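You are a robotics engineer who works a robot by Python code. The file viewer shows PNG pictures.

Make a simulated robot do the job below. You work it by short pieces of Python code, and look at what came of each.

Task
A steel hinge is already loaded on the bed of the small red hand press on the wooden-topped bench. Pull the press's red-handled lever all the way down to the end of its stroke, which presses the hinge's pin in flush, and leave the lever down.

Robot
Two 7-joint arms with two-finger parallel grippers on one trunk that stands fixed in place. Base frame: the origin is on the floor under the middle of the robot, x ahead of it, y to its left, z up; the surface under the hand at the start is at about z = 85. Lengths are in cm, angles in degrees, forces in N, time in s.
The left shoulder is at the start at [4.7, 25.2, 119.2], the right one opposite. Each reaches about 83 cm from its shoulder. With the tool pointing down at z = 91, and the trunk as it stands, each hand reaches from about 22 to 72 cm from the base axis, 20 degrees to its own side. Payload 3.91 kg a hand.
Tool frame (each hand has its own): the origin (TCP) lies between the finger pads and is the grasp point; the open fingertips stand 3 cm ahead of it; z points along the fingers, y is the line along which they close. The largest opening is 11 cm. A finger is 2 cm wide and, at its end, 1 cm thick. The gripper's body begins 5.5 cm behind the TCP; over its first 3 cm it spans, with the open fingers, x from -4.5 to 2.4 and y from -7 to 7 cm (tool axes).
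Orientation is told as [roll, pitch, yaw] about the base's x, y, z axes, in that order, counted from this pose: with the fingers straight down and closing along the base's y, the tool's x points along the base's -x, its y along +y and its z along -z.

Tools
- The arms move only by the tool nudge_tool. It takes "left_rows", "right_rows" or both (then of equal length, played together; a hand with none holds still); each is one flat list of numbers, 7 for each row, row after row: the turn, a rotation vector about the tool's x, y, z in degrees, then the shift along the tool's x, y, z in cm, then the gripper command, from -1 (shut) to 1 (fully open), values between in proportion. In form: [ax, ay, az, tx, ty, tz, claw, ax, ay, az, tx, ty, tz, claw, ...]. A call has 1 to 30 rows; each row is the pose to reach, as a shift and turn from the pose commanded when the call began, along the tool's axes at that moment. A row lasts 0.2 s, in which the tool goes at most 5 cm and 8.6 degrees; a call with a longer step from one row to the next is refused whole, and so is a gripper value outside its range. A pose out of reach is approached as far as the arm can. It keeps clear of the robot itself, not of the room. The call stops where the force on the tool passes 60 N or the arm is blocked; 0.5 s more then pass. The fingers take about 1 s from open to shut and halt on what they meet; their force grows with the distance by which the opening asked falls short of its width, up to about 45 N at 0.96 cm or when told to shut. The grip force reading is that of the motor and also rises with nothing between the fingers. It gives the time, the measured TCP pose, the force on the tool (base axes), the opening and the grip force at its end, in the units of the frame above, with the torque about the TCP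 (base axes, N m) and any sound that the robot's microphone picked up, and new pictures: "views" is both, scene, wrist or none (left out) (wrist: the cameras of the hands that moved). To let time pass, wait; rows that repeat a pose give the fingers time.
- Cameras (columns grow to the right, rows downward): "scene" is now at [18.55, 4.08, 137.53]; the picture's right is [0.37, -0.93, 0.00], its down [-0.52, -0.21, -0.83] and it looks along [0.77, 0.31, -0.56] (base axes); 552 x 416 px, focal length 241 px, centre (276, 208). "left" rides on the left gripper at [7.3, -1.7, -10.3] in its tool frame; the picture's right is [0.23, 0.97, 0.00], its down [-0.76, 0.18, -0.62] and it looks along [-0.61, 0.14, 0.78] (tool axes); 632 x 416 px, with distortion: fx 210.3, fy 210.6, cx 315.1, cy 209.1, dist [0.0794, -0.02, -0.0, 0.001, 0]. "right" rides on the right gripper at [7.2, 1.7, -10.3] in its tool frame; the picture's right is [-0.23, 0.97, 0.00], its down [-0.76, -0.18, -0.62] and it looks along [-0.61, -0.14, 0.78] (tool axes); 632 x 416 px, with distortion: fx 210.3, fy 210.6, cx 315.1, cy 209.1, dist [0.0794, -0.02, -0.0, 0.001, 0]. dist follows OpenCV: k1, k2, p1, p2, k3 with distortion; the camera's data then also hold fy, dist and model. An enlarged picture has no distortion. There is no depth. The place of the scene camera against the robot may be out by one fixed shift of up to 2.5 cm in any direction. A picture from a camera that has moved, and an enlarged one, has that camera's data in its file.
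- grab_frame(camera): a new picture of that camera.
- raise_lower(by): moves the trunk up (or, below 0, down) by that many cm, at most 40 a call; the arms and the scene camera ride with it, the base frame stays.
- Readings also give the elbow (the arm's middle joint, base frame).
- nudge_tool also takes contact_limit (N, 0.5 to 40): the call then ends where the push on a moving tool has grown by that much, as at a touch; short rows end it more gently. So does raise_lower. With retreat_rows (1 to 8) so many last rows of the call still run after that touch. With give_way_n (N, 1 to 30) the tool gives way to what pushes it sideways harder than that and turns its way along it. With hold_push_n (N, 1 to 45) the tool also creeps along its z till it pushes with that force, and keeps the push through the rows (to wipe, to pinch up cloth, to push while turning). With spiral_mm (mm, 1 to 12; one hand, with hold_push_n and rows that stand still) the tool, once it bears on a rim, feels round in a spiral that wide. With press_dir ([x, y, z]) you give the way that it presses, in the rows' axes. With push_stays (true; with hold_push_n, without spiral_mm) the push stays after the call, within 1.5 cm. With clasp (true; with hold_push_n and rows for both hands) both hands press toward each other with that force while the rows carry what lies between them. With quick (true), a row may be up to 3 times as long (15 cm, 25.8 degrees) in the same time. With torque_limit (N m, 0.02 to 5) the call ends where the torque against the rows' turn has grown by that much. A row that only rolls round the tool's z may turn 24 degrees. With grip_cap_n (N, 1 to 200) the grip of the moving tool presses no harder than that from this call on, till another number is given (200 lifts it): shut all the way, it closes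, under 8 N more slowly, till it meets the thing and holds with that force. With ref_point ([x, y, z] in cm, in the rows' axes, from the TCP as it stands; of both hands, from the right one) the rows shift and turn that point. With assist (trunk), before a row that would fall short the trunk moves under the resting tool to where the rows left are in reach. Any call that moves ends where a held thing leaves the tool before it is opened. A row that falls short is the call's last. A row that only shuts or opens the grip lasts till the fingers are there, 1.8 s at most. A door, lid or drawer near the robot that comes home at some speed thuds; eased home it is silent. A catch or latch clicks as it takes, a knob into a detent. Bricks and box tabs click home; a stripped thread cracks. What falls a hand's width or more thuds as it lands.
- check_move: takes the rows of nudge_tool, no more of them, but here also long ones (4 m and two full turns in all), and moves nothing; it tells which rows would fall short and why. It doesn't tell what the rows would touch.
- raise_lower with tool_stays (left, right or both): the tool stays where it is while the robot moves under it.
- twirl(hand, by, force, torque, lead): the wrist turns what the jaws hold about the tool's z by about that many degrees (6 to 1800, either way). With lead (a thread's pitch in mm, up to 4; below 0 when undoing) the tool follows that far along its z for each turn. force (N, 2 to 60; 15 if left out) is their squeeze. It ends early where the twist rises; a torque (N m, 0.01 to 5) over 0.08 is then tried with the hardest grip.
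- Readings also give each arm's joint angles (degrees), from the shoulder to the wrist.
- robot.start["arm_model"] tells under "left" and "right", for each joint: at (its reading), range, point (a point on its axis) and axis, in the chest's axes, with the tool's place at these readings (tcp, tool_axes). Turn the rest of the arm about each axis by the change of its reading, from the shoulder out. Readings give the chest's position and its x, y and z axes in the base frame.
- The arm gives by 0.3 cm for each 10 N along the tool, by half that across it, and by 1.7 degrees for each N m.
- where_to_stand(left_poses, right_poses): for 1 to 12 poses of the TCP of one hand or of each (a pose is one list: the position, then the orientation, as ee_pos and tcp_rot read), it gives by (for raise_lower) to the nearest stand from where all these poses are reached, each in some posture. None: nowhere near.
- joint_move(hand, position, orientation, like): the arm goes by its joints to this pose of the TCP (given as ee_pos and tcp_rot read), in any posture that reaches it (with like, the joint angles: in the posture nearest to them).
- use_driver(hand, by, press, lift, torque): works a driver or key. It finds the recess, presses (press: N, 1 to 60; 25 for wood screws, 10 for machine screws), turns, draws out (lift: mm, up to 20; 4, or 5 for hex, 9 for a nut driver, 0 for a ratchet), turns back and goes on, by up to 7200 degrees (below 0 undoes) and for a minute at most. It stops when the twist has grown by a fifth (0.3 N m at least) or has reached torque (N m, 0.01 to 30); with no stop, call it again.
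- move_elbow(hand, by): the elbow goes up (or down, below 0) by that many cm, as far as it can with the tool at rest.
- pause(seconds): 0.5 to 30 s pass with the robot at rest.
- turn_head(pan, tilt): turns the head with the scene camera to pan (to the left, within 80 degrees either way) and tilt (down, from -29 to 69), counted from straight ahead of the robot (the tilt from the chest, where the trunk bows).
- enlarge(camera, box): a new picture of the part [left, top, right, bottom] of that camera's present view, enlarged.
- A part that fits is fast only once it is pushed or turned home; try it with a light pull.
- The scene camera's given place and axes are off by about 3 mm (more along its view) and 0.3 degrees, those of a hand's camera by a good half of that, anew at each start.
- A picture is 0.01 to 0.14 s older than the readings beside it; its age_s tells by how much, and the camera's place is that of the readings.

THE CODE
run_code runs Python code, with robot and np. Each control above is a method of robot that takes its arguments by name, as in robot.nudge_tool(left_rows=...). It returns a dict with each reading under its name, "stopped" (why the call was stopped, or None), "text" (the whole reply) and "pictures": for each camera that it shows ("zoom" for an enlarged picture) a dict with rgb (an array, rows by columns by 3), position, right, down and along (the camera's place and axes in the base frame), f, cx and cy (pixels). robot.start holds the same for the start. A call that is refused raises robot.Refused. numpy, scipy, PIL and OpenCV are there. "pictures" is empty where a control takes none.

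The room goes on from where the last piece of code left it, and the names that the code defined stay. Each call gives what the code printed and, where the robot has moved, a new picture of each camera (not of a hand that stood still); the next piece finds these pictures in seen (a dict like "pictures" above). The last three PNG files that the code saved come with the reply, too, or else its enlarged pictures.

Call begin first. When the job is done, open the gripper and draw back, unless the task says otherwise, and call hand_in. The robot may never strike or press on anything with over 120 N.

Request:
begin()

```text
The code runs in /workdir/runs/start0.
clock: 0.0
left_ee_pos: [24.61, 35.44, 131.55]
left_tcp_rot: [0.0, 0.0, 0.0]
left_wrist_force: [-0.2, 0.6, 0.1]
left_wrist_torque: [-0.04, 0.0, -0.02]
left_gripper_width: 10.98
left_gripper_force: 0.0
left_joint angles: [31.9, 118.7, 35.8, 117.3, -38.9, 111.9, -135.4]
left_elbow: [3.92, 53.6, 137.03]
right_ee_pos: [43.14, 0.13, 126.45]
right_tcp_rot: [0.0, 0.0, 0.0]
right_wrist_force: [0.1, -0.4, -0.2]
right_wrist_torque: [-0.02, -0.03, 0.0]
right_gripper_width: 11.01
right_gripper_force: 0.1
right_joint angles: [135.3, 8.2, -76.2, 79.6, -67.7, 110.1, -101.6]
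right_elbow: [34.73, -27.04, 133.84]
trunk travel left (down, up): [-45.0, 6.4]
chest position: [2.9, -0.03, 119.91]
chest axes: [[0.936, -0.0002, -0.352], [0.0002, 1.0, 0.0], [0.352, -0.0001, 0.936]]
head pan, tilt: [21.9, 34.1]
at 0 s; pictures: scene, right, left
```

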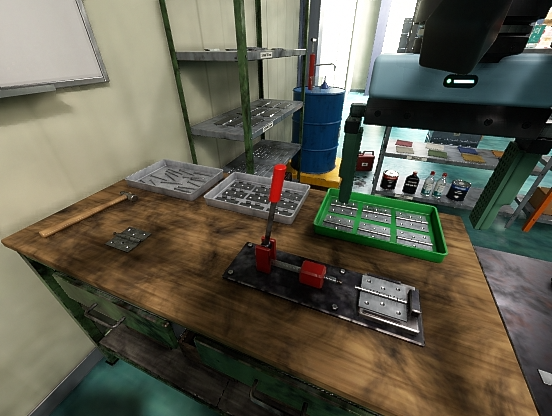

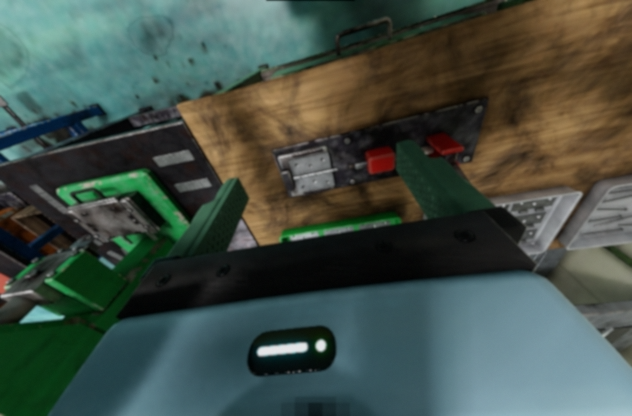

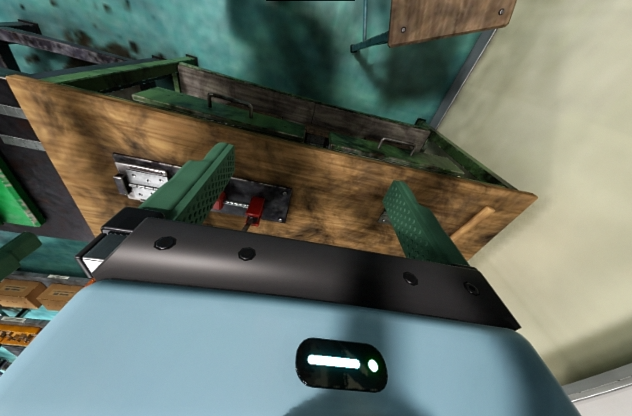

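```python
import numpy as np
from PIL import Image
print(robot.start.keys())
for k,v in robot.start['pictures'].items():
    print(k,{a:b for a,b in v.items() if a!='rgb'})
print(robot.start['arm_model'])
r=robot.enlarge(camera='scene',box=[210,150,440,355])
print(r['text'])
Image.fromarray(r['pictures']['zoom']['rgb']).save('z1.png')
r=robot.enlarge(camera='scene',box=[230,200,340,300])
Image.fromarray(r['pictures']['zoom']['rgb']).save('z2.png')
r=robot.enlarge(camera='right',box=[260,80,500,220])
Image.fromarray(r['pictures']['zoom']['rgb']).save('z3.png')
```

```text
dict_keys(['stopped', 'text', 'clock', 'left_ee_pos', 'left_tcp_rot', 'left_wrist_force', 'left_wrist_torque', 'left_gripper_width', 'left_gripper_force', 'left_joint angles', 'left_elbow', 'right_ee_pos', 'right_tcp_rot', 'right_wrist_force', 'right_wrist_torque', 'right_gripper_width', 'right_gripper_force', 'right_joint angles', 'right_elbow', 'trunk travel left (down, up)', 'chest position', 'chest axes', 'head pan, tilt', 'pictures', 'arm_model'])
scene {'position': array([ 18.55,   4.08, 137.53]), 'right': array([ 0.3732, -0.9278,  0.    ]), 'down': array([-0.52  , -0.2092, -0.8281]), 'along': array([ 0.7683,  0.309 , -0.5605]), 'f': 241.0, 'cx': 276.0, 'cy': 208.0, 'age_s': 0.09}
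right {'position': array([ 35.9 ,   1.89, 136.89]), 'right': array([2.272e-01, 9.739e-01, 2.000e-04]), 'down': array([ 0.7602, -0.1775,  0.625 ]), 'along': array([ 0.6087, -0.1418, -0.7806]), 'f': 210.3, 'cx': 315.1, 'cy': 209.1, 'fy': 210.6, 'dist': array([ 0.0794, -0.02  , -0.    ,  0.001 ,  0.    ]), 'model': 'radial', 'age_s': 0.08}
left {'position': array([ 17.47,  33.73, 141.87]), 'right': array([-0.2262,  0.974 , -0.0013]), 'down': array([0.7603, 0.1774, 0.6249]), 'along': array([ 0.6089,  0.1404, -0.7807]), 'f': 210.3, 'cx': 315.1, 'cy': 209.1, 'fy': 210.6, 'dist': array([ 0.0794, -0.02  , -0.    ,  0.001 ,  0.    ]), 'model': 'radial', 'age_s': 0.085}
{'left': {'at': [31.89, 118.66, 35.81, 117.3, -38.95, 111.85, -135.36], 'range': [[-66.0, 170.0], [-23.0, 147.0], [-147.0, 147.0], [2.0, 144.0], [-164.0, 164.0], [-115.0, 115.0], [-172.0, 172.0]], 'point': [[2.0, 18.2, 0.0], [2.0, 25.2, 0.0], [-0.53, 33.96, 4.07], [-5.18, 53.56, 16.15], [-0.5, 49.1, 24.14], [9.68, 35.49, 36.28], [11.62, 35.48, 31.13]], 'axis': [[0.0, -1.0, 0.0], [0.849, 0.0, 0.5283], [0.2534, -0.8774, -0.4073], [0.8727, 0.389, -0.295], [-0.487, 0.6519, -0.5812], [0.6575, 0.7117, 0.2473], [-0.3523, 0.0002, 0.9359]], 'slides': [False, False, False, False, False, False, False], 'tcp': [16.37, 35.48, 18.5], 'tool_axes': [[-0.9359, -0.0002, -0.3523], [-0.0001, 1.0, -0.0003], [0.3523, -0.0002, -0.9359]]}, 'right': {'at': [135.28, 8.23, -76.22, 79.59, -67.71, 110.15, -101.62], 'range': [[-66.0, 170.0], [-23.0, 147.0], [-147.0, 147.0], [2.0, 144.0], [-164.0, 164.0], [-115.0, 115.0], [-172.0, 172.0]], 'point': [[2.0, -18.2, 0.0], [2.0, -25.2, 0.0], [8.95, -26.63, 7.02], [24.96, -27.08, 24.2], [27.6, -18.98, 29.96], [28.76, 0.23, 38.08], [30.7, 0.23, 32.94]], 'axis': [[0.0, -1.0, 0.0], [0.7106, 0.0, -0.7036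], [0.6964, -0.1431, 0.7032], [-0.7141, -0.2357, 0.6592], [0.0556, 0.9195, 0.389], [-0.9166, 0.2015, -0.3454], [0.3526, 0.0, -0.9358]], 'slides': [False, False, False, False, False, False, False], 'tcp': [35.46, 0.23, 20.3], 'tool_axes': [[-0.9358, 0.0001, -0.3526], [0.0001, 1.0, 0.0], [0.3526, 0.0, -0.9358]]}}
2.03 times; it has an f, cx and cy of its own
at 0 s; pictures: z1.png, z2.png, z3.png
```

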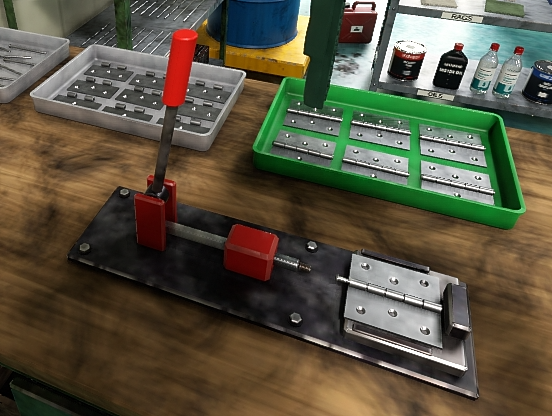

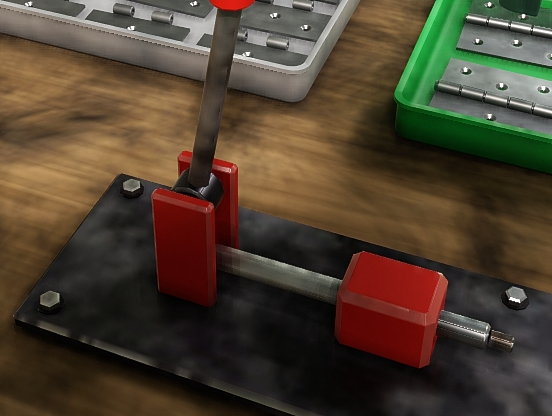

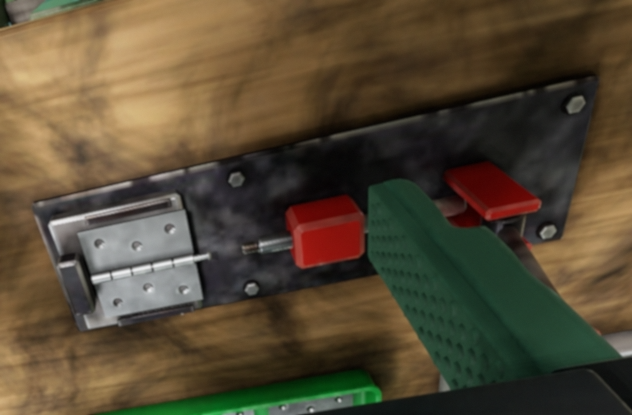

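```python
import cv2
from scipy.spatial.transform import Rotation as Rot
def ray(p,u,v):
    fy=p.get('fy',p['f'])
    if 'dist' in p and p['dist'] is not None:
        K=np.array([[p['f'],0,p['cx']],[0,fy,p['cy']],[0,0,1]])
        x,y=cv2.undistortPoints(np.array([[[u,v]]],float),K,np.array(p['dist'],float))[0,0]
    else:
        x=(u-p['cx'])/p['f'];y=(v-p['cy'])/fy
    d=np.array(p['along'])+x*np.array(p['right'])+y*np.array(p['down'])
    return np.array(p['position'],float),d/np.linalg.norm(d)
def onz(p,u,v,z):
    o,d=ray(p,u,v);return o+d*(z-o[2])/d[2]
def tri(*rs):
    A=np.zeros((3,3));b=np.zeros(3)
    for o,d in rs:
        M=np.eye(3)-np.outer(d,d);A+=M;b+=M@o
    X=np.linalg.solve(A,b)
    return X,[round(float(np.linalg.norm(np.cross(X-o,d))),2) for o,d in rs]
def proj(p,X):
    d=np.array(X,float)-p['position'];c=np.array([d@p['right'],d@p['down'],d@p['along']])
    fy=p.get('fy',p['f'])
    if 'dist' in p:
        K=np.array([[p['f'],0,p['cx']],[0,fy,p['cy']],[0,0,1]])
        return cv2.projectPoints(c[None],np.zeros(3),np.zeros(3),K,np.array(p['dist'],float))[0][0,0]
    return np.array([p['cx']+p['f']*c[0]/c[2],p['cy']+fy*c[1]/c[2]])
np.set_printoptions(precision=2,suppress=True)
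Z1=robot.enlarge(camera='scene',box=[210,150,440,355])['pictures']['zoom']
Z2=robot.enlarge(camera='scene',box=[230,200,340,300])['pictures']['zoom']
Z3=robot.enlarge(camera='right',box=[260,80,500,220])['pictures']['zoom']
Z4=robot.enlarge(camera='left',box=[190,160,320,250])['pictures']['zoom']
Image.fromarray(Z4['rgb']).save('z4.png')
for n,a,b in [('bolt near left',(85,247),(575,103)),('bolt far left',(124,191),(547,231)),('bolt near mid',(296,318),(236,179)),('bolt far mid',(312,245),(251,288)),('ram tip',(310,269),(243,249)),('pin head',(337,278),(210,257)),('corner',(478,398),(34,203))]:
    print(n,tri(ray(Z1,*a),ray(Z3,*b)))
```

```text
bolt near left (array([56.88, 33.63, 84.69]), [0.51, 0.51])
bolt far left (array([68.84, 33.56, 84.91]), [0.42, 0.42])
bolt near mid (array([57.16,  4.53, 84.07]), [0.67, 0.67])
bolt far mid (array([68.84,  4.5 , 84.76]), [0.61, 0.61])
ram tip (array([63.37,  4.15, 86.18]), [0.65, 0.65])
pin head (array([63.92,  0.78, 85.38]), [0.74, 0.74])
corner (array([ 55.61, -15.28,  82.83]), [0.84, 0.84])
at 0 s; pictures: z4.png
```

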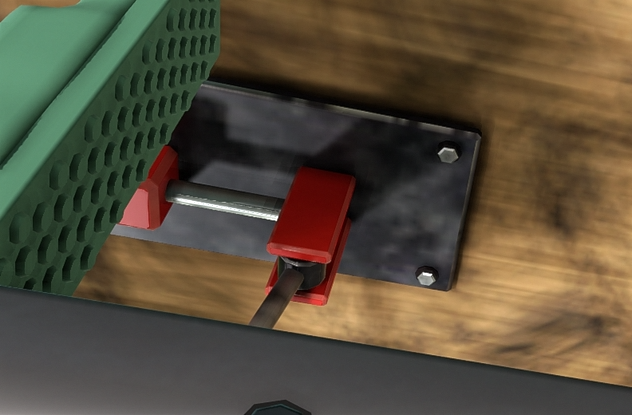

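```python
for n,a,b in [('bolt near left',(448,153),(575,103)),('bolt far left',(427,277),(547,231)),('corner',(481,133),(597,76)),('cheek near top L',(331,253),(540,203)),('cheek near top R',(268,246),(485,214))]:
    print(n,tri(ray(Z4,*a),ray(Z3,*b)))
print(robot.start['pictures']['left']['rgb'].shape)
Z5=robot.enlarge(camera='scene',box=[235,155,325,275])['pictures']['zoom']
Image.fromarray(Z5['rgb']).save('z5.png')
```

```text
bolt near left (array([56.22, 32.86, 86.94]), [0.05, 0.05])
bolt far left (array([67.89, 32.88, 86.84]), [0.05, 0.05])
corner (array([54.84, 34.81, 85.85]), [0.04, 0.04])
cheek near top L (array([60.04, 26.87, 94.87]), [0.07, 0.07])
cheek near top R (array([60.14, 22.95, 94.91]), [0.07, 0.07])
(416, 632, 3)
at 0 s; pictures: z5.png
```

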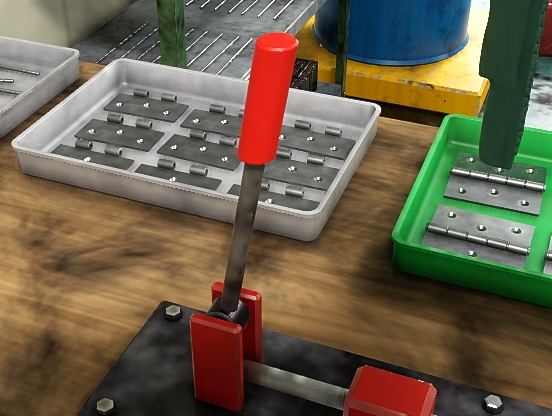

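```python
pts=[((56.22,32.86,86.94),Z2,(50,298)),((67.89,32.88,86.84),Z2,(131,185)),((54.84,34.81,85.85),Z2,(14,318)),((60.04,26.87,94.87),Z2,(152,192)),((60.14,22.95,94.91),Z2,(212,205))]
A=np.zeros((3,3));b=np.zeros(3)
for X,p,uv in pts:
    o,d=ray(p,*uv);M=np.eye(3)-np.outer(d,d);A+=M;b+=M@(np.array(X)-o)
print('shift',np.linalg.solve(A,b), np.linalg.eigvalsh(A))
sh=np.linalg.solve(A+0.01*np.eye(3),b);print(sh)
def onx(p,u,v,x,s=np.zeros(3)):
    o,d=ray(p,u,v);o=o+s;return o+d*(x-o[0])/d[0]
for n,uv in [('top',(277,41)),('handle bottom',(257,157)),('rod low',(230,305)),('hub',(228,318))]:
    print(n,onx(Z5,*uv,62.05,sh))
for n,uv in [('rod',(262,324)),('rod',(291,278))]:
    print(n,onx(Z4,*uv,62.05))
```

```text
shift [ 1.48  1.06 -0.29] [0.04 4.97 5.  ]
[ 1.29  0.94 -0.06]
top [ 62.05  21.06 116.99]
handle bottom [ 62.05  22.35 108.66]
rod low [62.05 24.57 95.11]
hub [62.05 24.77 93.73]
rod [62.05 23.91 99.85]
rod [62.05 24.6  95.52]
at 0 s; pictures: none, as the robot has not moved
```

```python
R0=np.diag([-1.,1,-1])
def rpy2R(rpy): return Rot.from_euler('xyz',rpy,degrees=True).as_matrix()@R0
def R2rpy(R): return Rot.from_matrix(R@R0.T).as_euler('xyz',degrees=True)
AM=robot.start['arm_model']
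def fk(h,q,chest=None,full=False):
    m=AM[h];T=np.eye(4);P=[]
    for i in range(7):
        a=np.array(m['axis'][i]);p=np.array(m['point'][i])
        P.append((T@np.r_[p,1])[:3])
        Ri=Rot.from_rotvec(a/np.linalg.norm(a)*np.radians(q[i]-m['at'][i])).as_matrix()
        Ti=np.eye(4);Ti[:3,:3]=Ri;Ti[:3,3]=p-Ri@p;T=T@Ti
    c=chest or robot.start
    C=np.array(c['chest axes']).T;cp=np.array(c['chest position'])
    pos=cp+C@(T@np.r_[m['tcp'],1])[:3];R=C@T[:3,:3]@np.array(m['tool_axes']).T
    if full: return pos,R,[cp+C@p for p in P]
    return pos,R
print(fk('left',robot.start['left_joint angles'],full=True))
from scipy.optimize import least_squares
def ik(h,pos,R,q0,w=0.003):
    rg=np.array(AM[h]['range']);q0=np.clip(q0,rg[:,0]+1,rg[:,1]-1)
    def f(q):
        p,Rq=fk(h,q);return np.r_[p-pos,30*Rot.from_matrix(Rq@R.T).as_rotvec(),w*(q-q0)]
    s=least_squares(f,q0,bounds=(rg[:,0],rg[:,1]));return s.x,np.linalg.norm(s.fun[:6])
PIV=np.array([62.05,24.9,93.0])
def lever_pose(th,rad=20.5,phi=0,camout=1,piv=None):
    # th: degrees from upright toward -y ; phi: lean of tool z toward the +th tangent
    piv=PIV if piv is None else piv
    t_=np.radians(th);r=np.array([0,-np.sin(t_),np.cos(t_)]);t=np.array([0,-np.cos(t_),-np.sin(t_)])
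    z=np.cos(np.radians(phi))*np.array([1.,0,0])+np.sin(np.radians(phi))*t
    x=camout*r;y=np.cross(z,x)
    return piv+rad*r,np.c_[x,y,z]
rng=np.random.default_rng(0)
for cam in (1,-1):
  for sgn in (1,-1):
    print('cam',cam,'dir',sgn)
    q=np.array([30,30,0,90,0,0,0.])
    for th in np.linspace(9,sgn*95,5):
        p,R=lever_pose(th,phi=25*sgn,camout=cam)
        q,e=ik('left',p,R,q);print(round(th),q.round(0),round(e,2),fk('left',q,full=True)[2][3])
```

```text
(array([ 24.72,  35.44, 131.47]), array([[-1.,  0., -0.],
       [ 0.,  1.,  0.],
       [ 0.,  0., -1.]]), [array([  4.78,  18.17, 119.21]), array([  4.78,  25.17, 119.21]), array([  3.84,  33.93, 123.91]), array([  3.74,  53.52, 136.87]), array([ 10.93,  49.05, 142.7 ]), array([ 24.74,  35.44, 150.47]), array([ 24.73,  35.43, 144.96])])
cam 1 dir 1
9 [  88.   58.  -70.  113.    6.  -29. -116.] 0.01 [ 23.61  51.93 112.43]
30 [  97.   48.  -81.  113.   11.  -45. -134.] 0.0 [ 28.82  47.79 114.02]
52 [ 101.   36.  -91.  109.   11.  -58. -147.] 0.0 [ 33.15  42.15 114.4 ]
74 [ 101.   24. -100.  100.   10.  -68. -158.] 0.0 [ 35.81  36.19 113.54]
95 [  99.   15. -110.   90.    8.  -74. -168.] 0.0 [ 36.75  30.95 111.41]
cam 1 dir -1
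9 [  67.   24.  -47.  109.  -36.  -84. -126.] 0.0 [28.8  36.75 99.07]
-17 [  60.   29.  -29.  113.  -19.  -79. -114.] 0.0 [25.6  40.24 97.85]
-43 [  50.   32.  -11.  111.   -1.  -70. -104.] 0.0 [21.34 42.13 95.65]
-69 [ 41.  30.   3. 103.  17. -58. -99.] 0.0 [17.64 41.84 93.26]
-95 [  36.   26.   10.   90.   37.  -46. -100.] 0.0 [15.6  40.05 91.31]
cam -1 dir 1
9 [ 54.  33. -19. 113.  34. -43.   5.] 0.0 [22.86 42.6  97.16]
30 [ 61.  28. -31. 113.  20. -55.  -2.] 0.0 [26.21 39.24 97.78]
52 [ 65.  22. -44. 109.   7. -64.  -9.] 0.0 [28.33 35.69 97.96]
74 [ 66.  17. -56. 100.  -4. -69. -17.] 0.0 [29.25 32.66 97.72]
95 [ 67.  14. -67.  90. -14. -72. -23.] 0.0 [29.36 30.4  97.19]
cam -1 dir -1
9 [ 46. -21.  -3. 109. -54. -44.  12.] 0.0 [20.86 12.94 92.59]
-17 [ 52. -18.  10. 113. -31. -55.  15.] 0.0 [23.94 15.28 93.68]
-43 [ 56. -14.  26. 111. -12. -64.  21.] 0.0 [25.82 18.21 94.2 ]
-69 [ 57. -11.  41. 103.   5. -68.  28.] 0.0 [26.36 20.62 94.11]
-95 [ 58. -10.  54.  90.  20. -69.  34.] 0.0 [26.21 22.03 93.76]
at 0 s; pictures: none, as the robot has not moved
```

```python
S={'r':robot.start}
def cur(h):
    r=S['r'];return np.array(r[h+'_ee_pos'],float),rpy2R(r[h+'_tcp_rot'])
def show(r,hs=('left','right')):
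    print('stopped:',r['stopped'],'t',r['clock'])
    for h in hs:
        print(h,r[h+'_ee_pos'],r[h+'_tcp_rot'],'F',r[h+'_wrist_force'],'T',r[h+'_wrist_torque'],'w',r[h+'_gripper_width'],r[h+'_gripper_force'],'q',r[h+'_joint angles'],'elb',r[h+'_elbow'])
def rows_for(h,poses,g,base=None):
    p0,Rc=base or cur(h);out=[]
    for i,(p,R) in enumerate(poses):
        out+=list(Rot.from_matrix(Rc.T@R).as_rotvec(degrees=True))+list(Rc.T@(np.array(p)-p0))+[g[i] if hasattr(g,'__len__') else g]
    return [float(x) for x in out]
def line(h,p,R=None,step=2.5,astep=6,base=None):
    p0,Rc=base or cur(h);R=Rc if R is None else R;p=np.array(p,float)
    rv=Rot.from_matrix(Rc.T@R).as_rotvec()
    n=int(max(1,np.ceil(np.linalg.norm(p-p0)/step),np.ceil(np.degrees(np.linalg.norm(rv))/astep)))
    return [(p0+(p-p0)*k/n,Rc@Rot.from_rotvec(rv*k/n).as_matrix()) for k in range(1,n+1)]
def go(h,p,R=None,g=1,step=2.5,astep=6,**kw):
    r=robot.nudge_tool(**{h+'_rows':rows_for(h,line(h,p,R,step,astep),g)},**kw);S['r']=r;show(r,(h,));return r
r=go('right',[43,-17,126.5])
p,R=lever_pose(9,camout=1)
ptgt=np.array([47,30,126.])
q0=np.array(r['left_joint angles'])
for qs in ([67,24,-47,109,-36,-84,-126],[88,58,-70,113,6,-29,-116],[40,40,-10,113,30,-29,-116]):
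    q,e=ik('left',ptgt,R,np.array(qs,float));print(q.round(0),e,fk('left',q,full=True)[2][3])
    for s in np.linspace(0,1,6): print('   ',fk('left',q0+(q-q0)*s)[0])
print(R2rpy(R))
```

```text
stopped: None t 1.9
right [42.96, -17.01, 126.59] [0.1, -0.1, 0.0] F [0.4, 0.4, 0.1] T [-0.02, 0.0, 0.02] w 11.01 0.1 q [144.3, 35.8, -89.3, 96.3, -59.6, 106.4, -114.8] elb [28.39, -42.37, 135.08]
[  66.   61.  -20.  144.   21.  -76. -133.] 0.8947910963506673 [ 18.73  53.84 109.21]
    [ 24.82  35.43 131.31]
    [ 29.4   26.78 131.26]
    [ 33.67  23.37 137.91]
    [ 39.32  26.89 142.06]
    [ 45.51  30.96 137.48]
    [ 47.82  30.17 126.24]
[ 101.   77.  -62.  144.   19.  -69. -113.] 0.893669305516051 [ 15.2   56.92 118.89]
    [ 24.82  35.43 131.31]
    [ 29.18  28.22 130.65]
    [ 34.02  24.78 135.8 ]
    [ 39.85  26.64 139.26]
    [ 45.7   29.37 135.63]
    [ 47.82  30.17 126.24]
[  64.   59.  -17.  144.   21.  -77. -136.] 0.8947984172828521 [ 19.21  53.16 108.04]
    [ 24.82  35.43 131.31]
    [ 29.41  26.71 131.36]
    [ 33.62  23.43 138.22]
    [ 39.23  27.21 142.4 ]
    [ 45.48  31.33 137.65]
    [ 47.82  30.17 126.24]
[-90.  81.  90.]
at 2 s; pictures: scene, right
```

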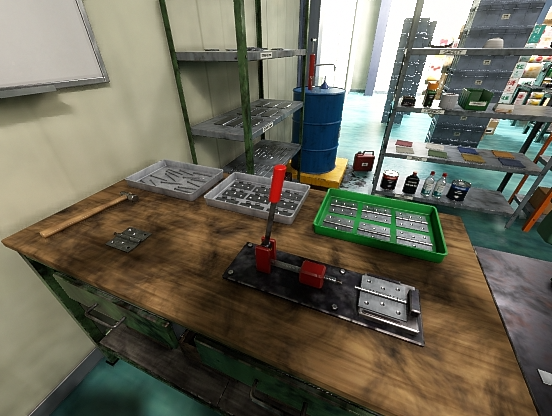

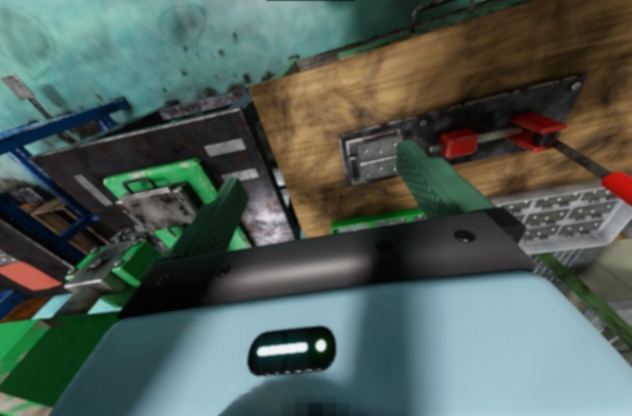

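```python
ptgt=np.array([50,26,125.])
q,e=ik('left',ptgt,R,np.array([64,50,-20,135,10,-77,-133.]));print(q,e)
r=robot.joint_move(hand='left',position=ptgt.tolist(),orientation=R2rpy(R).tolist(),like=q.tolist());S['r']=r;show(r)
```

```text
[  68.41   47.52  -26.46  141.49   11.04  -82.29 -138.51] 0.00046137561213148556
stopped: None t 7.8
left [49.94, 25.99, 125.14] [-91.1, 80.8, 88.8] F [-0.4, 0.4, -0.2] T [-0.01, 0.03, -0.01] w 10.98 0.0 q [151.9, 64.0, -121.1, 141.5, 12.6, -71.6, -89.8] elb [18.9, 53.91, 128.99]
right [43.0, -16.97, 126.58] [0.0, 0.0, 0.0] F [0.5, 0.1, -0.1] T [0.0, -0.01, -0.02] w 11.01 0.0 q [145.7, 35.7, -90.1, 96.0, -59.0, 106.2, -115.1] elb [28.43, -42.22, 135.58]
at 8 s; pictures: scene, left
```

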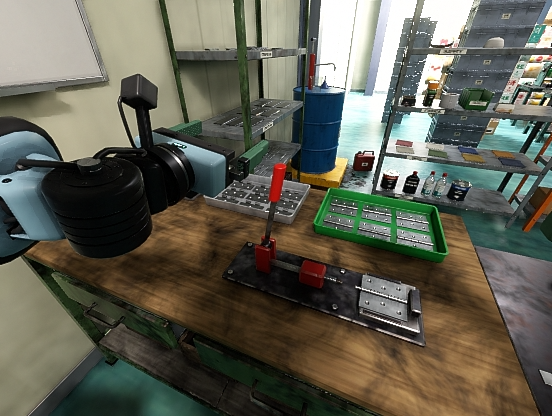

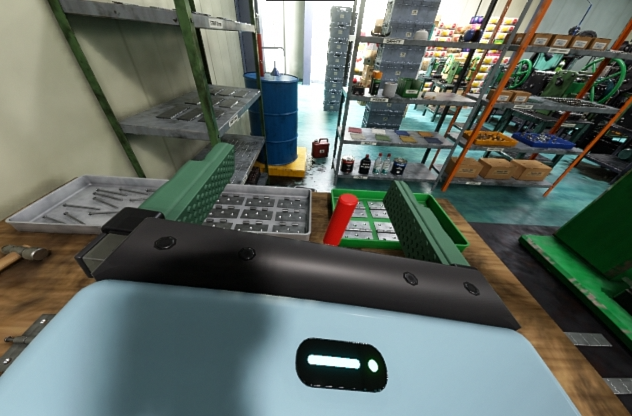

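```python
L1=robot.enlarge(camera='left',box=[290,175,400,255])['pictures']['zoom']
Image.fromarray(L1['rgb']).save('l1.png')
r=go('left',[51,24,102],R)
L2=robot.enlarge(camera='left',box=[230,110,430,250])['pictures']['zoom']
Image.fromarray(L2['rgb']).save('l2.png')
```

```text
stopped: None t 10.2
left [51.13, 24.03, 101.83] [-88.7, 81.1, 91.2] F [-0.4, 0.2, -0.7] T [-0.01, 0.01, 0.01] w 10.98 0.1 q [107.6, 54.1, -123.8, 130.5, -29.7, -83.6, -73.4] elb [26.17, 50.99, 116.15]
at 10 s; pictures: scene, left, l1.png, l2.png
```

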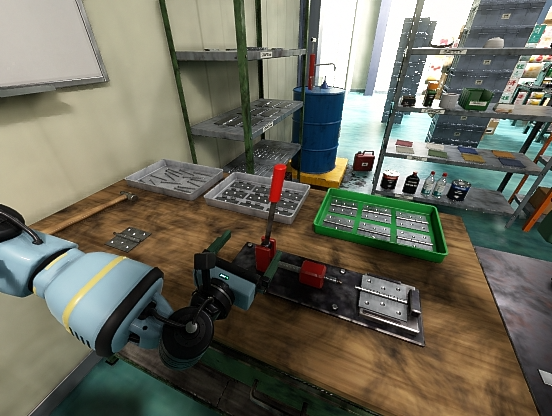

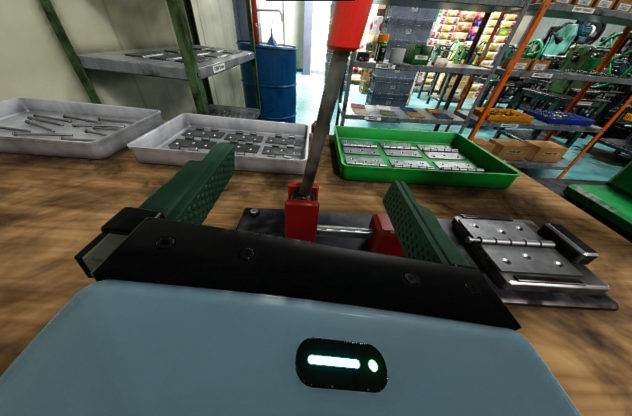

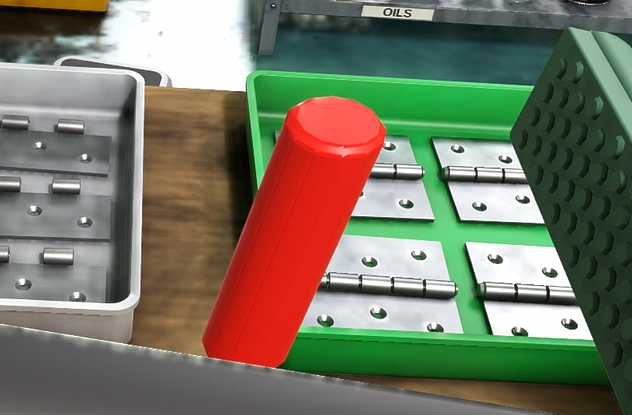

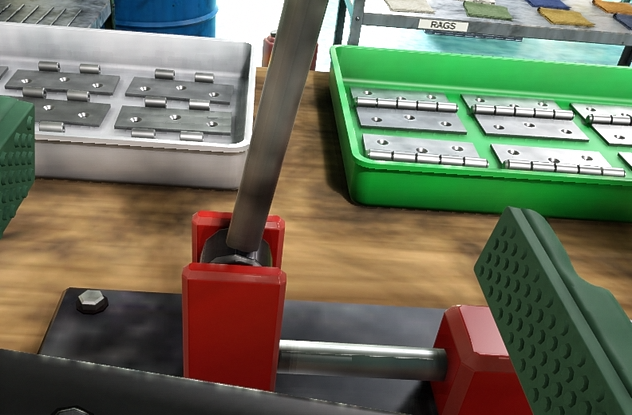

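```python
LW=seen['left']
print('top',tri(ray(L1,336,122),(ray(Z5,277,41)[0]+sh,ray(Z5,277,41)[1])),onx(L1,336,122,62.05))
print('top edges',onx(L1,286,118,62.05),onx(L1,386,130,62.05))
print('handle lo',onx(L1,203,342,62.05),onx(L1,289,352,62.05))
for uv in [(305,2),(245,238)]: print('rod',onx(L2,*uv,62.05))
print('handle bottom',onx(LW,344,47,62.05))
print('hub sides',onx(L2,201,262,62.05),onx(L2,272,262,62.05))
print('ram',onx(L2,285,357,62.05),onx(L2,440,364,62.05))
print('cheek',onx(L2,184,270,60.05),onx(L2,285,272,60.05), onx(L2,194,213,64.05))
print('block',onx(L2,457,306,64.3),onx(L2,470,356,59.8))
for uv in [(3,241),(200,345),(330,412)]:
    o,d=ray(seen['scene'],*uv);o=o+sh;print('edge',o+d*(85-o[2])/d[2])
L3=robot.enlarge(camera='left',box=[420,180,630,320])['pictures']['zoom']
Image.fromarray(L3['rgb']).save('l3.png')
S0=robot.enlarge(camera='scene',box=[320,255,430,338])['pictures']['zoom']
Image.fromarray(S0['rgb']).save('s0.png')
```

```text
top (array([ 61.81,  20.98, 117.07]), [0.03, 0.03]) [ 62.05  20.93 116.87]
top edges [ 62.05  22.19 116.9 ] [ 62.05  19.63 116.71]
handle lo [ 62.05  23.52 108.69] [ 62.05  20.92 108.43]
rod [ 62.05  23.17 104.11]
rod [62.05 24.66 95.02]
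handle bottom [ 62.05  22.24 108.73]
hub sides [62.05 26.43 93.68] [62.05 23.48 93.9 ]
ram [62.05 22.47 88.42] [62.05 15.05 88.49]
cheek [60.05 26.9  94.72] [60.05 23.05 94.91] [64.05 26.91 94.8 ]
block [64.3  14.17 90.28] [59.8  14.9  91.25]
edge [ 41.18 108.53  85.  ]
edge [37.9  29.55 85.  ]
edge [36.98  1.87 85.  ]
at 10 s; pictures: l3.png, s0.png
```

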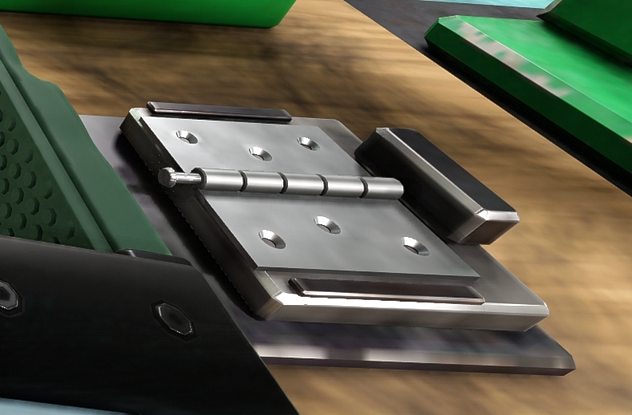

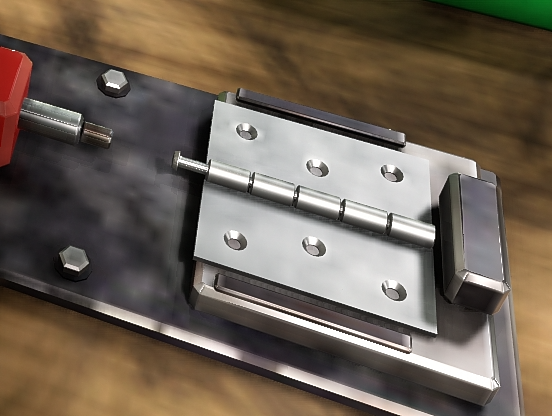

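```python
PIV=np.array([62.05,24.95,93.4]);RAD=20.5;PHI=25
pg,Rg=lever_pose(9.7,RAD,PHI)
r=go('left',[51,24,112],R)
r=go('left',pg-7*Rg[:,2],Rg)
poses=[(pg,Rg)]+[lever_pose(t,RAD,PHI) for t in np.arange(15,101,5)]
print(robot.check_move(left_rows=rows_for('left',poses,1))['text'])
```

```text
stopped: None t 11.7
left [50.71, 23.96, 112.03] [-88.2, 81.0, 91.7] F [-0.1, 0.5, -0.7] T [-0.02, -0.01, -0.02] w 10.98 0.1 q [123.1, 59.1, -118.8, 139.9, -12.8, -80.8, -82.2] elb [23.93, 52.57, 121.46]
stopped: None t 13.7
left [55.91, 24.41, 114.24] [-67.1, 80.1, 88.3] F [-0.5, 0.6, 0.9] T [0.03, -0.03, 0.02] w 10.98 0.1 q [128.6, 68.2, -118.3, 125.1, -15.3, -32.0, -80.2] elb [19.03, 55.05, 122.47]
every row is in reach
at 14 s; pictures: scene, left
```

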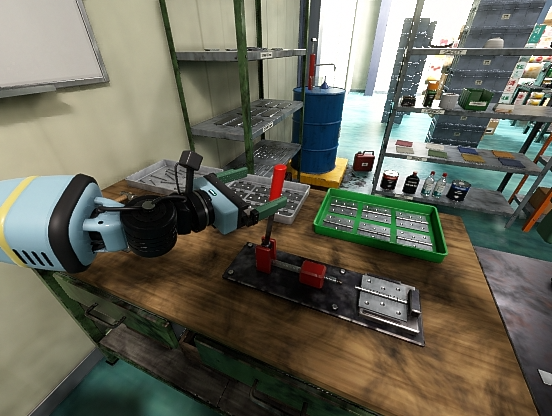

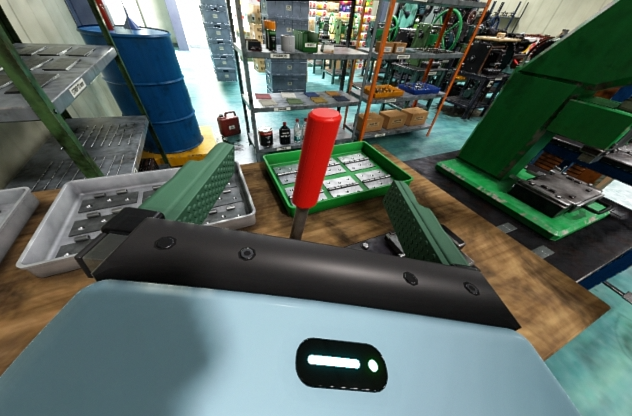

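```python
print(proj(seen['left'],PIV+23.8*Rg[:,0]),proj(seen['left'],PIV+15.6*Rg[:,0]))
r=go('left',pg,Rg,step=1.5,contact_limit=8)
r=robot.nudge_tool(left_rows=[0,0,0,0,0,0,-0.2]+[0,0,0,0,0,0,-0.2]);S['r']=r;show(r,('left',))
r=robot.nudge_tool(left_rows=[0,0,0,0,0,0,-1]*3);S['r']=r;show(r,('left',))
```

```text
[326.08 113.03] [305.22 199.36]
stopped: None t 17.5
left [61.86, 21.3, 113.46] [-65.4, 80.9, 89.5] F [0.0, 1.0, 0.1] T [0.02, 0.0, 0.02] w 10.98 0.1 q [123.4, 57.2, -114.0, 112.8, -16.8, -30.5, -75.5] elb [24.49, 51.81, 122.73]
stopped: None t 18.6
left [61.85, 21.3, 113.47] [-65.4, 80.9, 89.5] F [-0.3, 0.0, -1.0] T [0.02, 0.03, 0.0] w 4.38 0.0 q [123.4, 57.2, -114.0, 112.8, -16.8, -30.5, -75.5] elb [24.49, 51.81, 122.73]
stopped: None t 19.8
left [61.85, 21.56, 113.4] [-65.8, 80.7, 89.2] F [1.9, 2.2, 0.4] T [-0.04, -0.23, -0.1] w 2.56 45.2 q [123.4, 57.3, -114.0, 112.7, -16.8, -30.5, -75.6] elb [24.49, 51.81, 122.73]
at 20 s; pictures: scene, left
```

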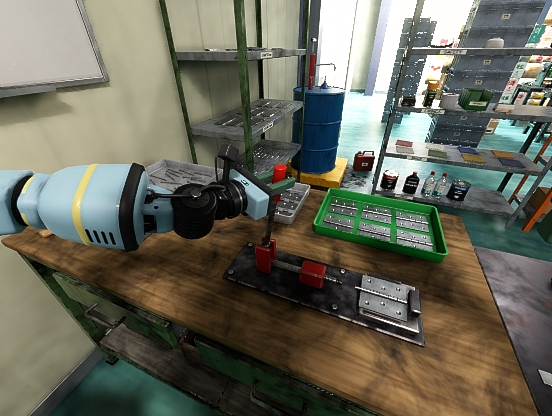

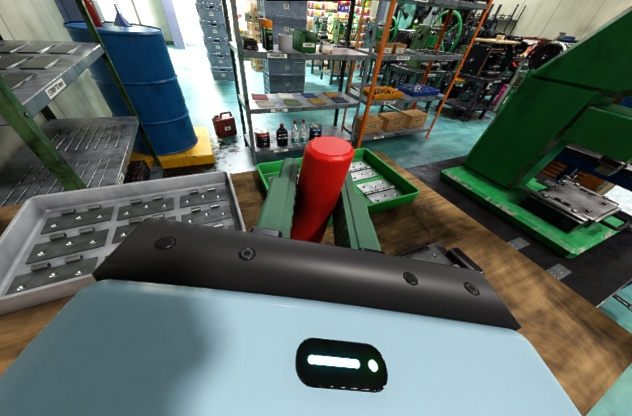

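```python
def ang():
    p,_=cur('left');d=p-PIV;return np.degrees(np.arctan2(-d[1],d[2])),np.hypot(d[1],d[2])
def swing(by,step=2.5,g=-1,**kw):
    p0,Rc=cur('left');n=int(np.ceil(abs(by)/step));poses=[]
    for k in range(1,n+1):
        Q=Rot.from_rotvec([np.radians(by*k/n),0,0]).as_matrix()
        poses.append((PIV+Q@(p0-PIV),Q@Rc))
    r=robot.nudge_tool(left_rows=rows_for('left',poses,g),**kw);S['r']=r;show(r,('left',))
    a,rad=ang();t_=np.radians(a);F=np.array(r['left_wrist_force'])
    print('angle %.1f radius %.2f  Ft %.1f Fr %.1f Fx %.1f'%(a,rad,F@[0,-np.cos(t_),-np.sin(t_)],F@[0,-np.sin(t_),np.cos(t_)],F[0]))
    print([l for l in r['text'].split('\n') if 'sound' in l or 'heard' in l])
    return r
print(ang())
r=swing(10,step=2,contact_limit=15)
print(r['text'])
Image.fromarray(robot.enlarge(camera='scene',box=[240,210,430,350])['pictures']['zoom']['rgb']).save('s1.png')
```

```text
(np.float64(9.62019979722346), np.float64(20.285268053442135))
stopped: stopped in row 3 (left hand): the force on the tool changed by as much as was asked; the commanded pose now lies on the row's line, as far along as the tool got t 21.1
left [61.85, 21.56, 113.39] [-63.7, 79.4, 92.0] F [-2.5, 4.8, -0.2] T [0.01, 0.12, 0.06] w 2.56 44.7 q [124.8, 56.7, -115.3, 113.0, -14.2, -31.8, -77.8] elb [24.93, 51.58, 122.84]
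angle 9.6 radius 20.28  Ft -4.7 Fr -1.0 Fx -2.5
[]
clock: 21.1
left_ee_pos: [61.85, 21.56, 113.39]
left_tcp_rot: [-63.7, 79.4, 92.0]
left_wrist_force: [-2.5, 4.8, -0.2]
left_wrist_torque: [0.01, 0.12, 0.06]
left_gripper_width: 2.56
left_gripper_force: 44.7
left_joint angles: [124.8, 56.7, -115.3, 113.0, -14.2, -31.8, -77.8]
left_elbow: [24.93, 51.58, 122.84]
right_ee_pos: [43.11, -16.89, 126.55]
right_tcp_rot: [0.0, 0.0, 0.0]
right_wrist_force: [-0.5, 0.4, 0.1]
right_wrist_torque: [-0.02, 0.02, 0.0]
right_gripper_width: 11.01
right_gripper_force: 0.1
right_joint angles: [145.1, 35.7, -90.3, 96.2, -59.2, 106.0, -115.2]
right_elbow: [28.73, -42.2, 135.21]
left joints allow a turn about the tool's z of: [120.0, -360.0]
trunk travel left (down, up): [-45.0, 6.4]
chest position: [2.77, 0.07, 119.92]
chest axes: [[0.9362, -0.0003, -0.3515], [0.0, 1.0, -0.0009], [0.3515, 0.0008, 0.9362]]
head pan, tilt: [21.9, 34.1]
stopped in row 3 (left hand): the force on the tool changed by as much as was asked; the commanded pose now lies on the row's line, as far along as the tool got
at 21 s; pictures: scene, s1.png
```

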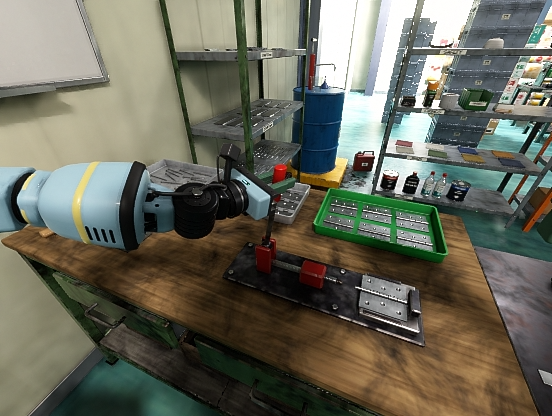

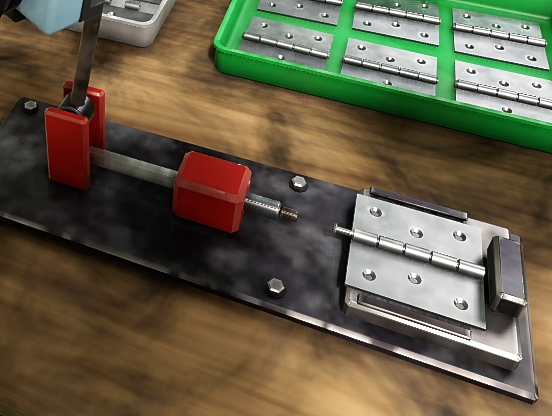

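```python
r=swing(-10,step=2,contact_limit=15)
Image.fromarray(robot.enlarge(camera='scene',box=[240,210,430,350])['pictures']['zoom']['rgb']).save('s1.png')
```

```text
stopped: None t 22.9
left [61.89, 24.98, 113.76] [-64.3, 89.4, 91.1] F [-0.7, -0.6, -0.8] T [0.01, 0.01, 0.0] w 2.56 45.1 q [115.5, 62.6, -105.7, 111.3, -25.4, -26.3, -64.6] elb [22.76, 53.59, 120.01]
angle -0.1 radius 20.36  Ft 0.6 Fr -0.8 Fx -0.7
[]
at 23 s; pictures: scene, left, s1.png
```

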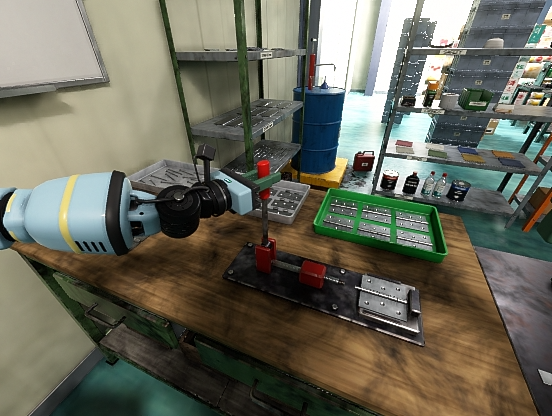

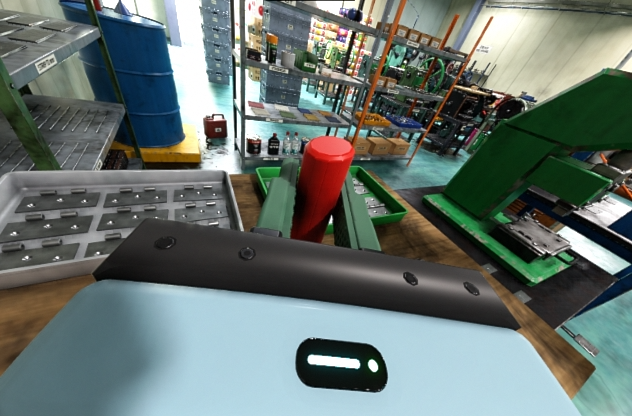

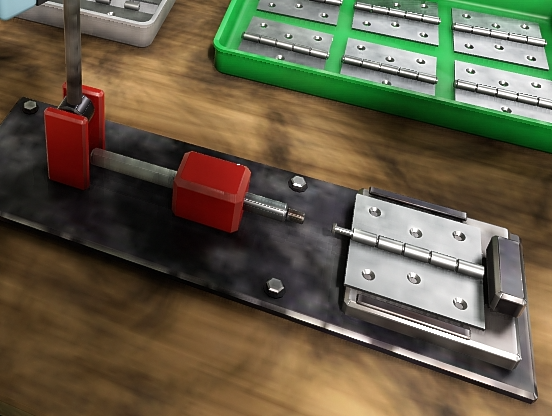

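```python
r=swing(9,step=2,contact_limit=10)
r=robot.nudge_tool(left_rows=[0,0,0,0,0,0,0.5]*2);S['r']=r;show(r,('left',))
PHI=-28
poses=[lever_pose(9.6,RAD,ph) for ph in np.linspace(25,PHI,12)[1:]]
arc=[lever_pose(t,RAD,PHI) for t in np.arange(5,-106,-10)]
print(robot.check_move(left_rows=rows_for('left',poses+arc,0.5))['text'])
```

```text
stopped: None t 24.7
left [62.02, 21.76, 113.59] [-63.1, 80.4, 92.8] F [-1.2, 1.2, -0.7] T [0.16, 0.24, 0.01] w 2.56 44.9 q [123.3, 57.4, -113.6, 112.9, -14.5, -31.3, -77.6] elb [24.74, 51.55, 122.67]
angle 9.0 radius 20.44  Ft -1.1 Fr -0.9 Fx -1.2
[]
stopped: None t 25.9
left [61.99, 21.74, 113.41] [-63.1, 80.4, 92.3] F [-0.3, 0.5, 0.2] T [0.0, 0.01, -0.01] w 8.22 0.1 q [123.3, 57.4, -113.5, 112.6, -14.7, -30.6, -77.5] elb [24.69, 52.01, 122.56]
every row is in reach
at 26 s; pictures: scene, left
```

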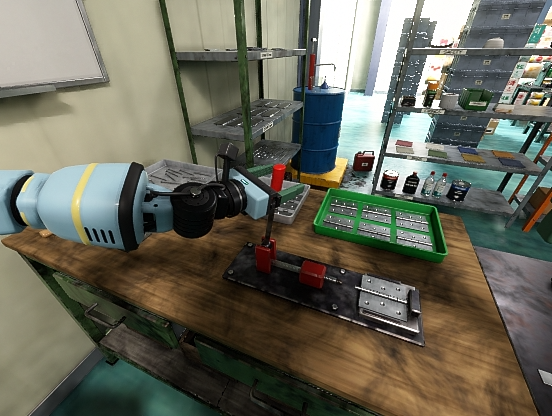

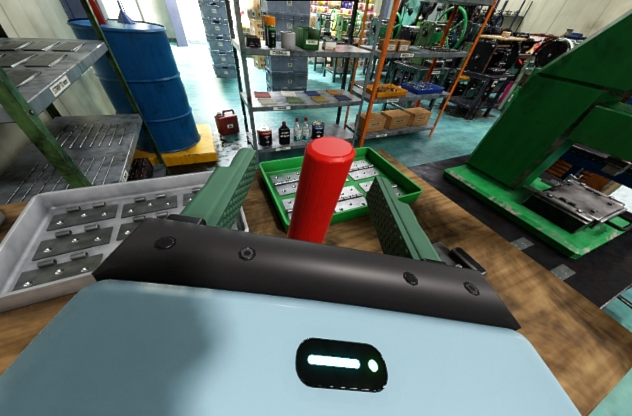

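```python
PIV=np.array([62.0,24.95,93.35]);RAD=20.8
poses=[lever_pose(9.3,RAD,ph) for ph in np.linspace(25,PHI,14)[1:]]
r=robot.nudge_tool(left_rows=rows_for('left',poses,0.5),contact_limit=8);S['r']=r;show(r)
```

```text
stopped: None t 29.0
left [61.95, 21.46, 114.05] [-118.7, 80.8, 89.4] F [0.1, 0.8, -0.2] T [0.01, 0.01, -0.01] w 8.22 0.0 q [117.9, 31.3, -110.6, 107.1, 0.6, -103.0, -80.8] elb [34.44, 40.19, 121.91]
right [43.16, -16.97, 126.43] [0.0, 0.0, 0.0] F [0.0, 0.8, -0.7] T [0.02, 0.02, 0.01] w 11.01 0.0 q [145.1, 35.7, -90.3, 96.2, -59.2, 106.0, -115.1] elb [28.32, -42.03, 135.51]
at 29 s; pictures: scene, left
```

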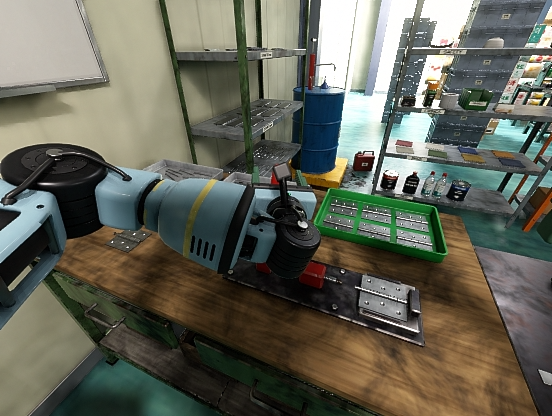

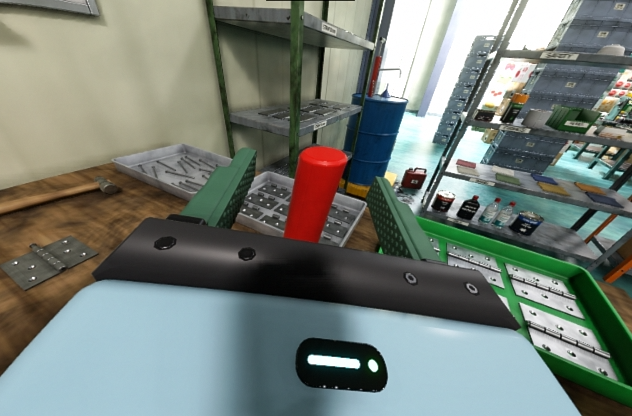

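```python
r=robot.nudge_tool(left_rows=[0,0,0,0,0,0,-0.3]*2);S['r']=r
r=robot.nudge_tool(left_rows=[0,0,0,0,0,0,-1]*3);S['r']=r;show(r,('left',))
r=swing(-22,step=2,contact_limit=15)
if not r['stopped']: r=swing(-22,step=2,contact_limit=15)
Image.fromarray(robot.enlarge(camera='scene',box=[240,210,430,350])['pictures']['zoom']['rgb']).save('s1.png')
```

```text
stopped: None t 31.0
left [61.91, 21.46, 114.09] [-118.6, 80.8, 89.5] F [-0.4, -0.2, -0.8] T [0.01, 0.01, 0.07] w 2.57 44.7 q [117.8, 31.2, -110.5, 107.0, 0.7, -103.1, -80.9] elb [34.44, 40.19, 121.91]
stopped: None t 34.7
left [62.04, 29.58, 113.89] [62.0, 77.1, -89.8] F [2.0, -1.2, 3.7] T [-0.04, 0.14, 0.0] w 2.57 45.3 q [116.0, 46.0, -102.6, 111.8, 6.7, -92.0, -68.8] elb [29.89, 46.92, 120.93]
angle -12.7 radius 21.06  Ft 2.0 Fr 3.3 Fx 2.0
[]
stopped: None t 38.3
left [61.89, 36.82, 110.77] [61.9, 55.1, -89.9] F [-1.4, -0.8, 2.3] T [-0.2, -0.04, -0.04] w 2.57 44.7 q [110.6, 58.8, -96.0, 111.8, 12.6, -75.9, -56.5] elb [24.83, 52.04, 118.85]
angle -34.3 radius 21.08  Ft 2.0 Fr 1.5 Fx -1.4
[]
at 38 s; pictures: scene, left, s1.png
```

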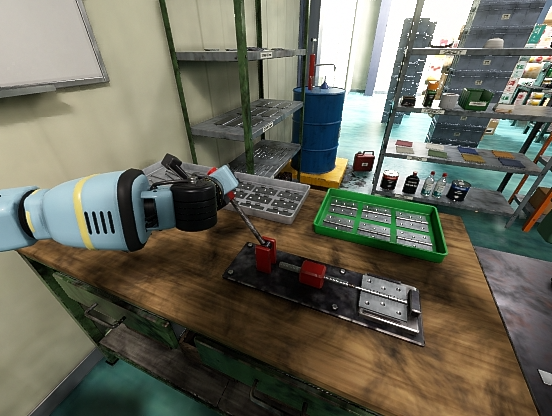

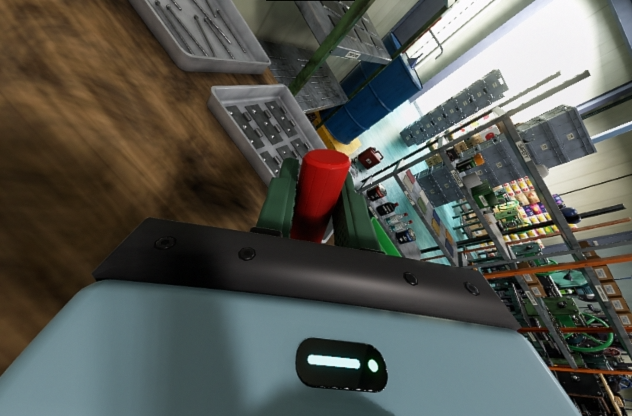

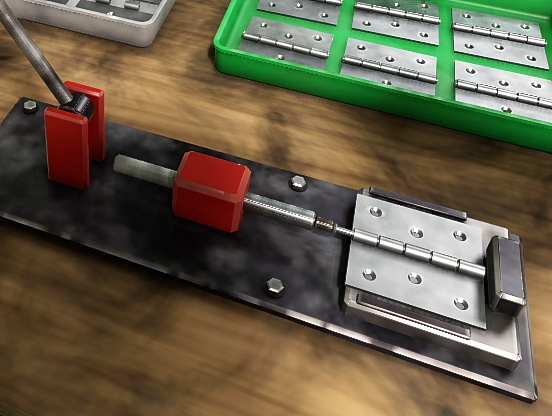

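```python
r=swing(-10,step=1.5,contact_limit=25)
Image.fromarray(robot.enlarge(camera='scene',box=[320,255,430,338])['pictures']['zoom']['rgb']).save('s1.png')
if not r['stopped']:
    r=swing(-10,step=1.5,contact_limit=25)
    Image.fromarray(robot.enlarge(camera='scene',box=[320,255,430,338])['pictures']['zoom']['rgb']).save('s2.png')
```

```text
stopped: None t 40.2
left [61.91, 38.85, 109.08] [62.3, 46.8, -91.0] F [-1.4, -13.6, 14.3] T [0.81, 0.34, -0.33] w 2.55 44.2 q [110.5, 63.2, -96.3, 110.9, 15.2, -67.0, -51.2] elb [22.62, 53.47, 118.38]
angle -41.5 radius 20.99  Ft 19.7 Fr 1.7 Fx -1.4
[]
stopped: None t 42.0
left [62.02, 41.39, 106.41] [62.5, 36.7, -91.0] F [-0.2, -12.4, 14.3] T [0.83, 0.07, -0.4] w 2.56 44.8 q [106.9, 67.1, -94.7, 108.5, 16.9, -57.7, -44.9] elb [20.44, 54.79, 117.56]
angle -51.5 radius 21.00  Ft 18.9 Fr -0.8 Fx -0.2
[]
at 42 s; pictures: scene, left, s1.png, s2.png
```

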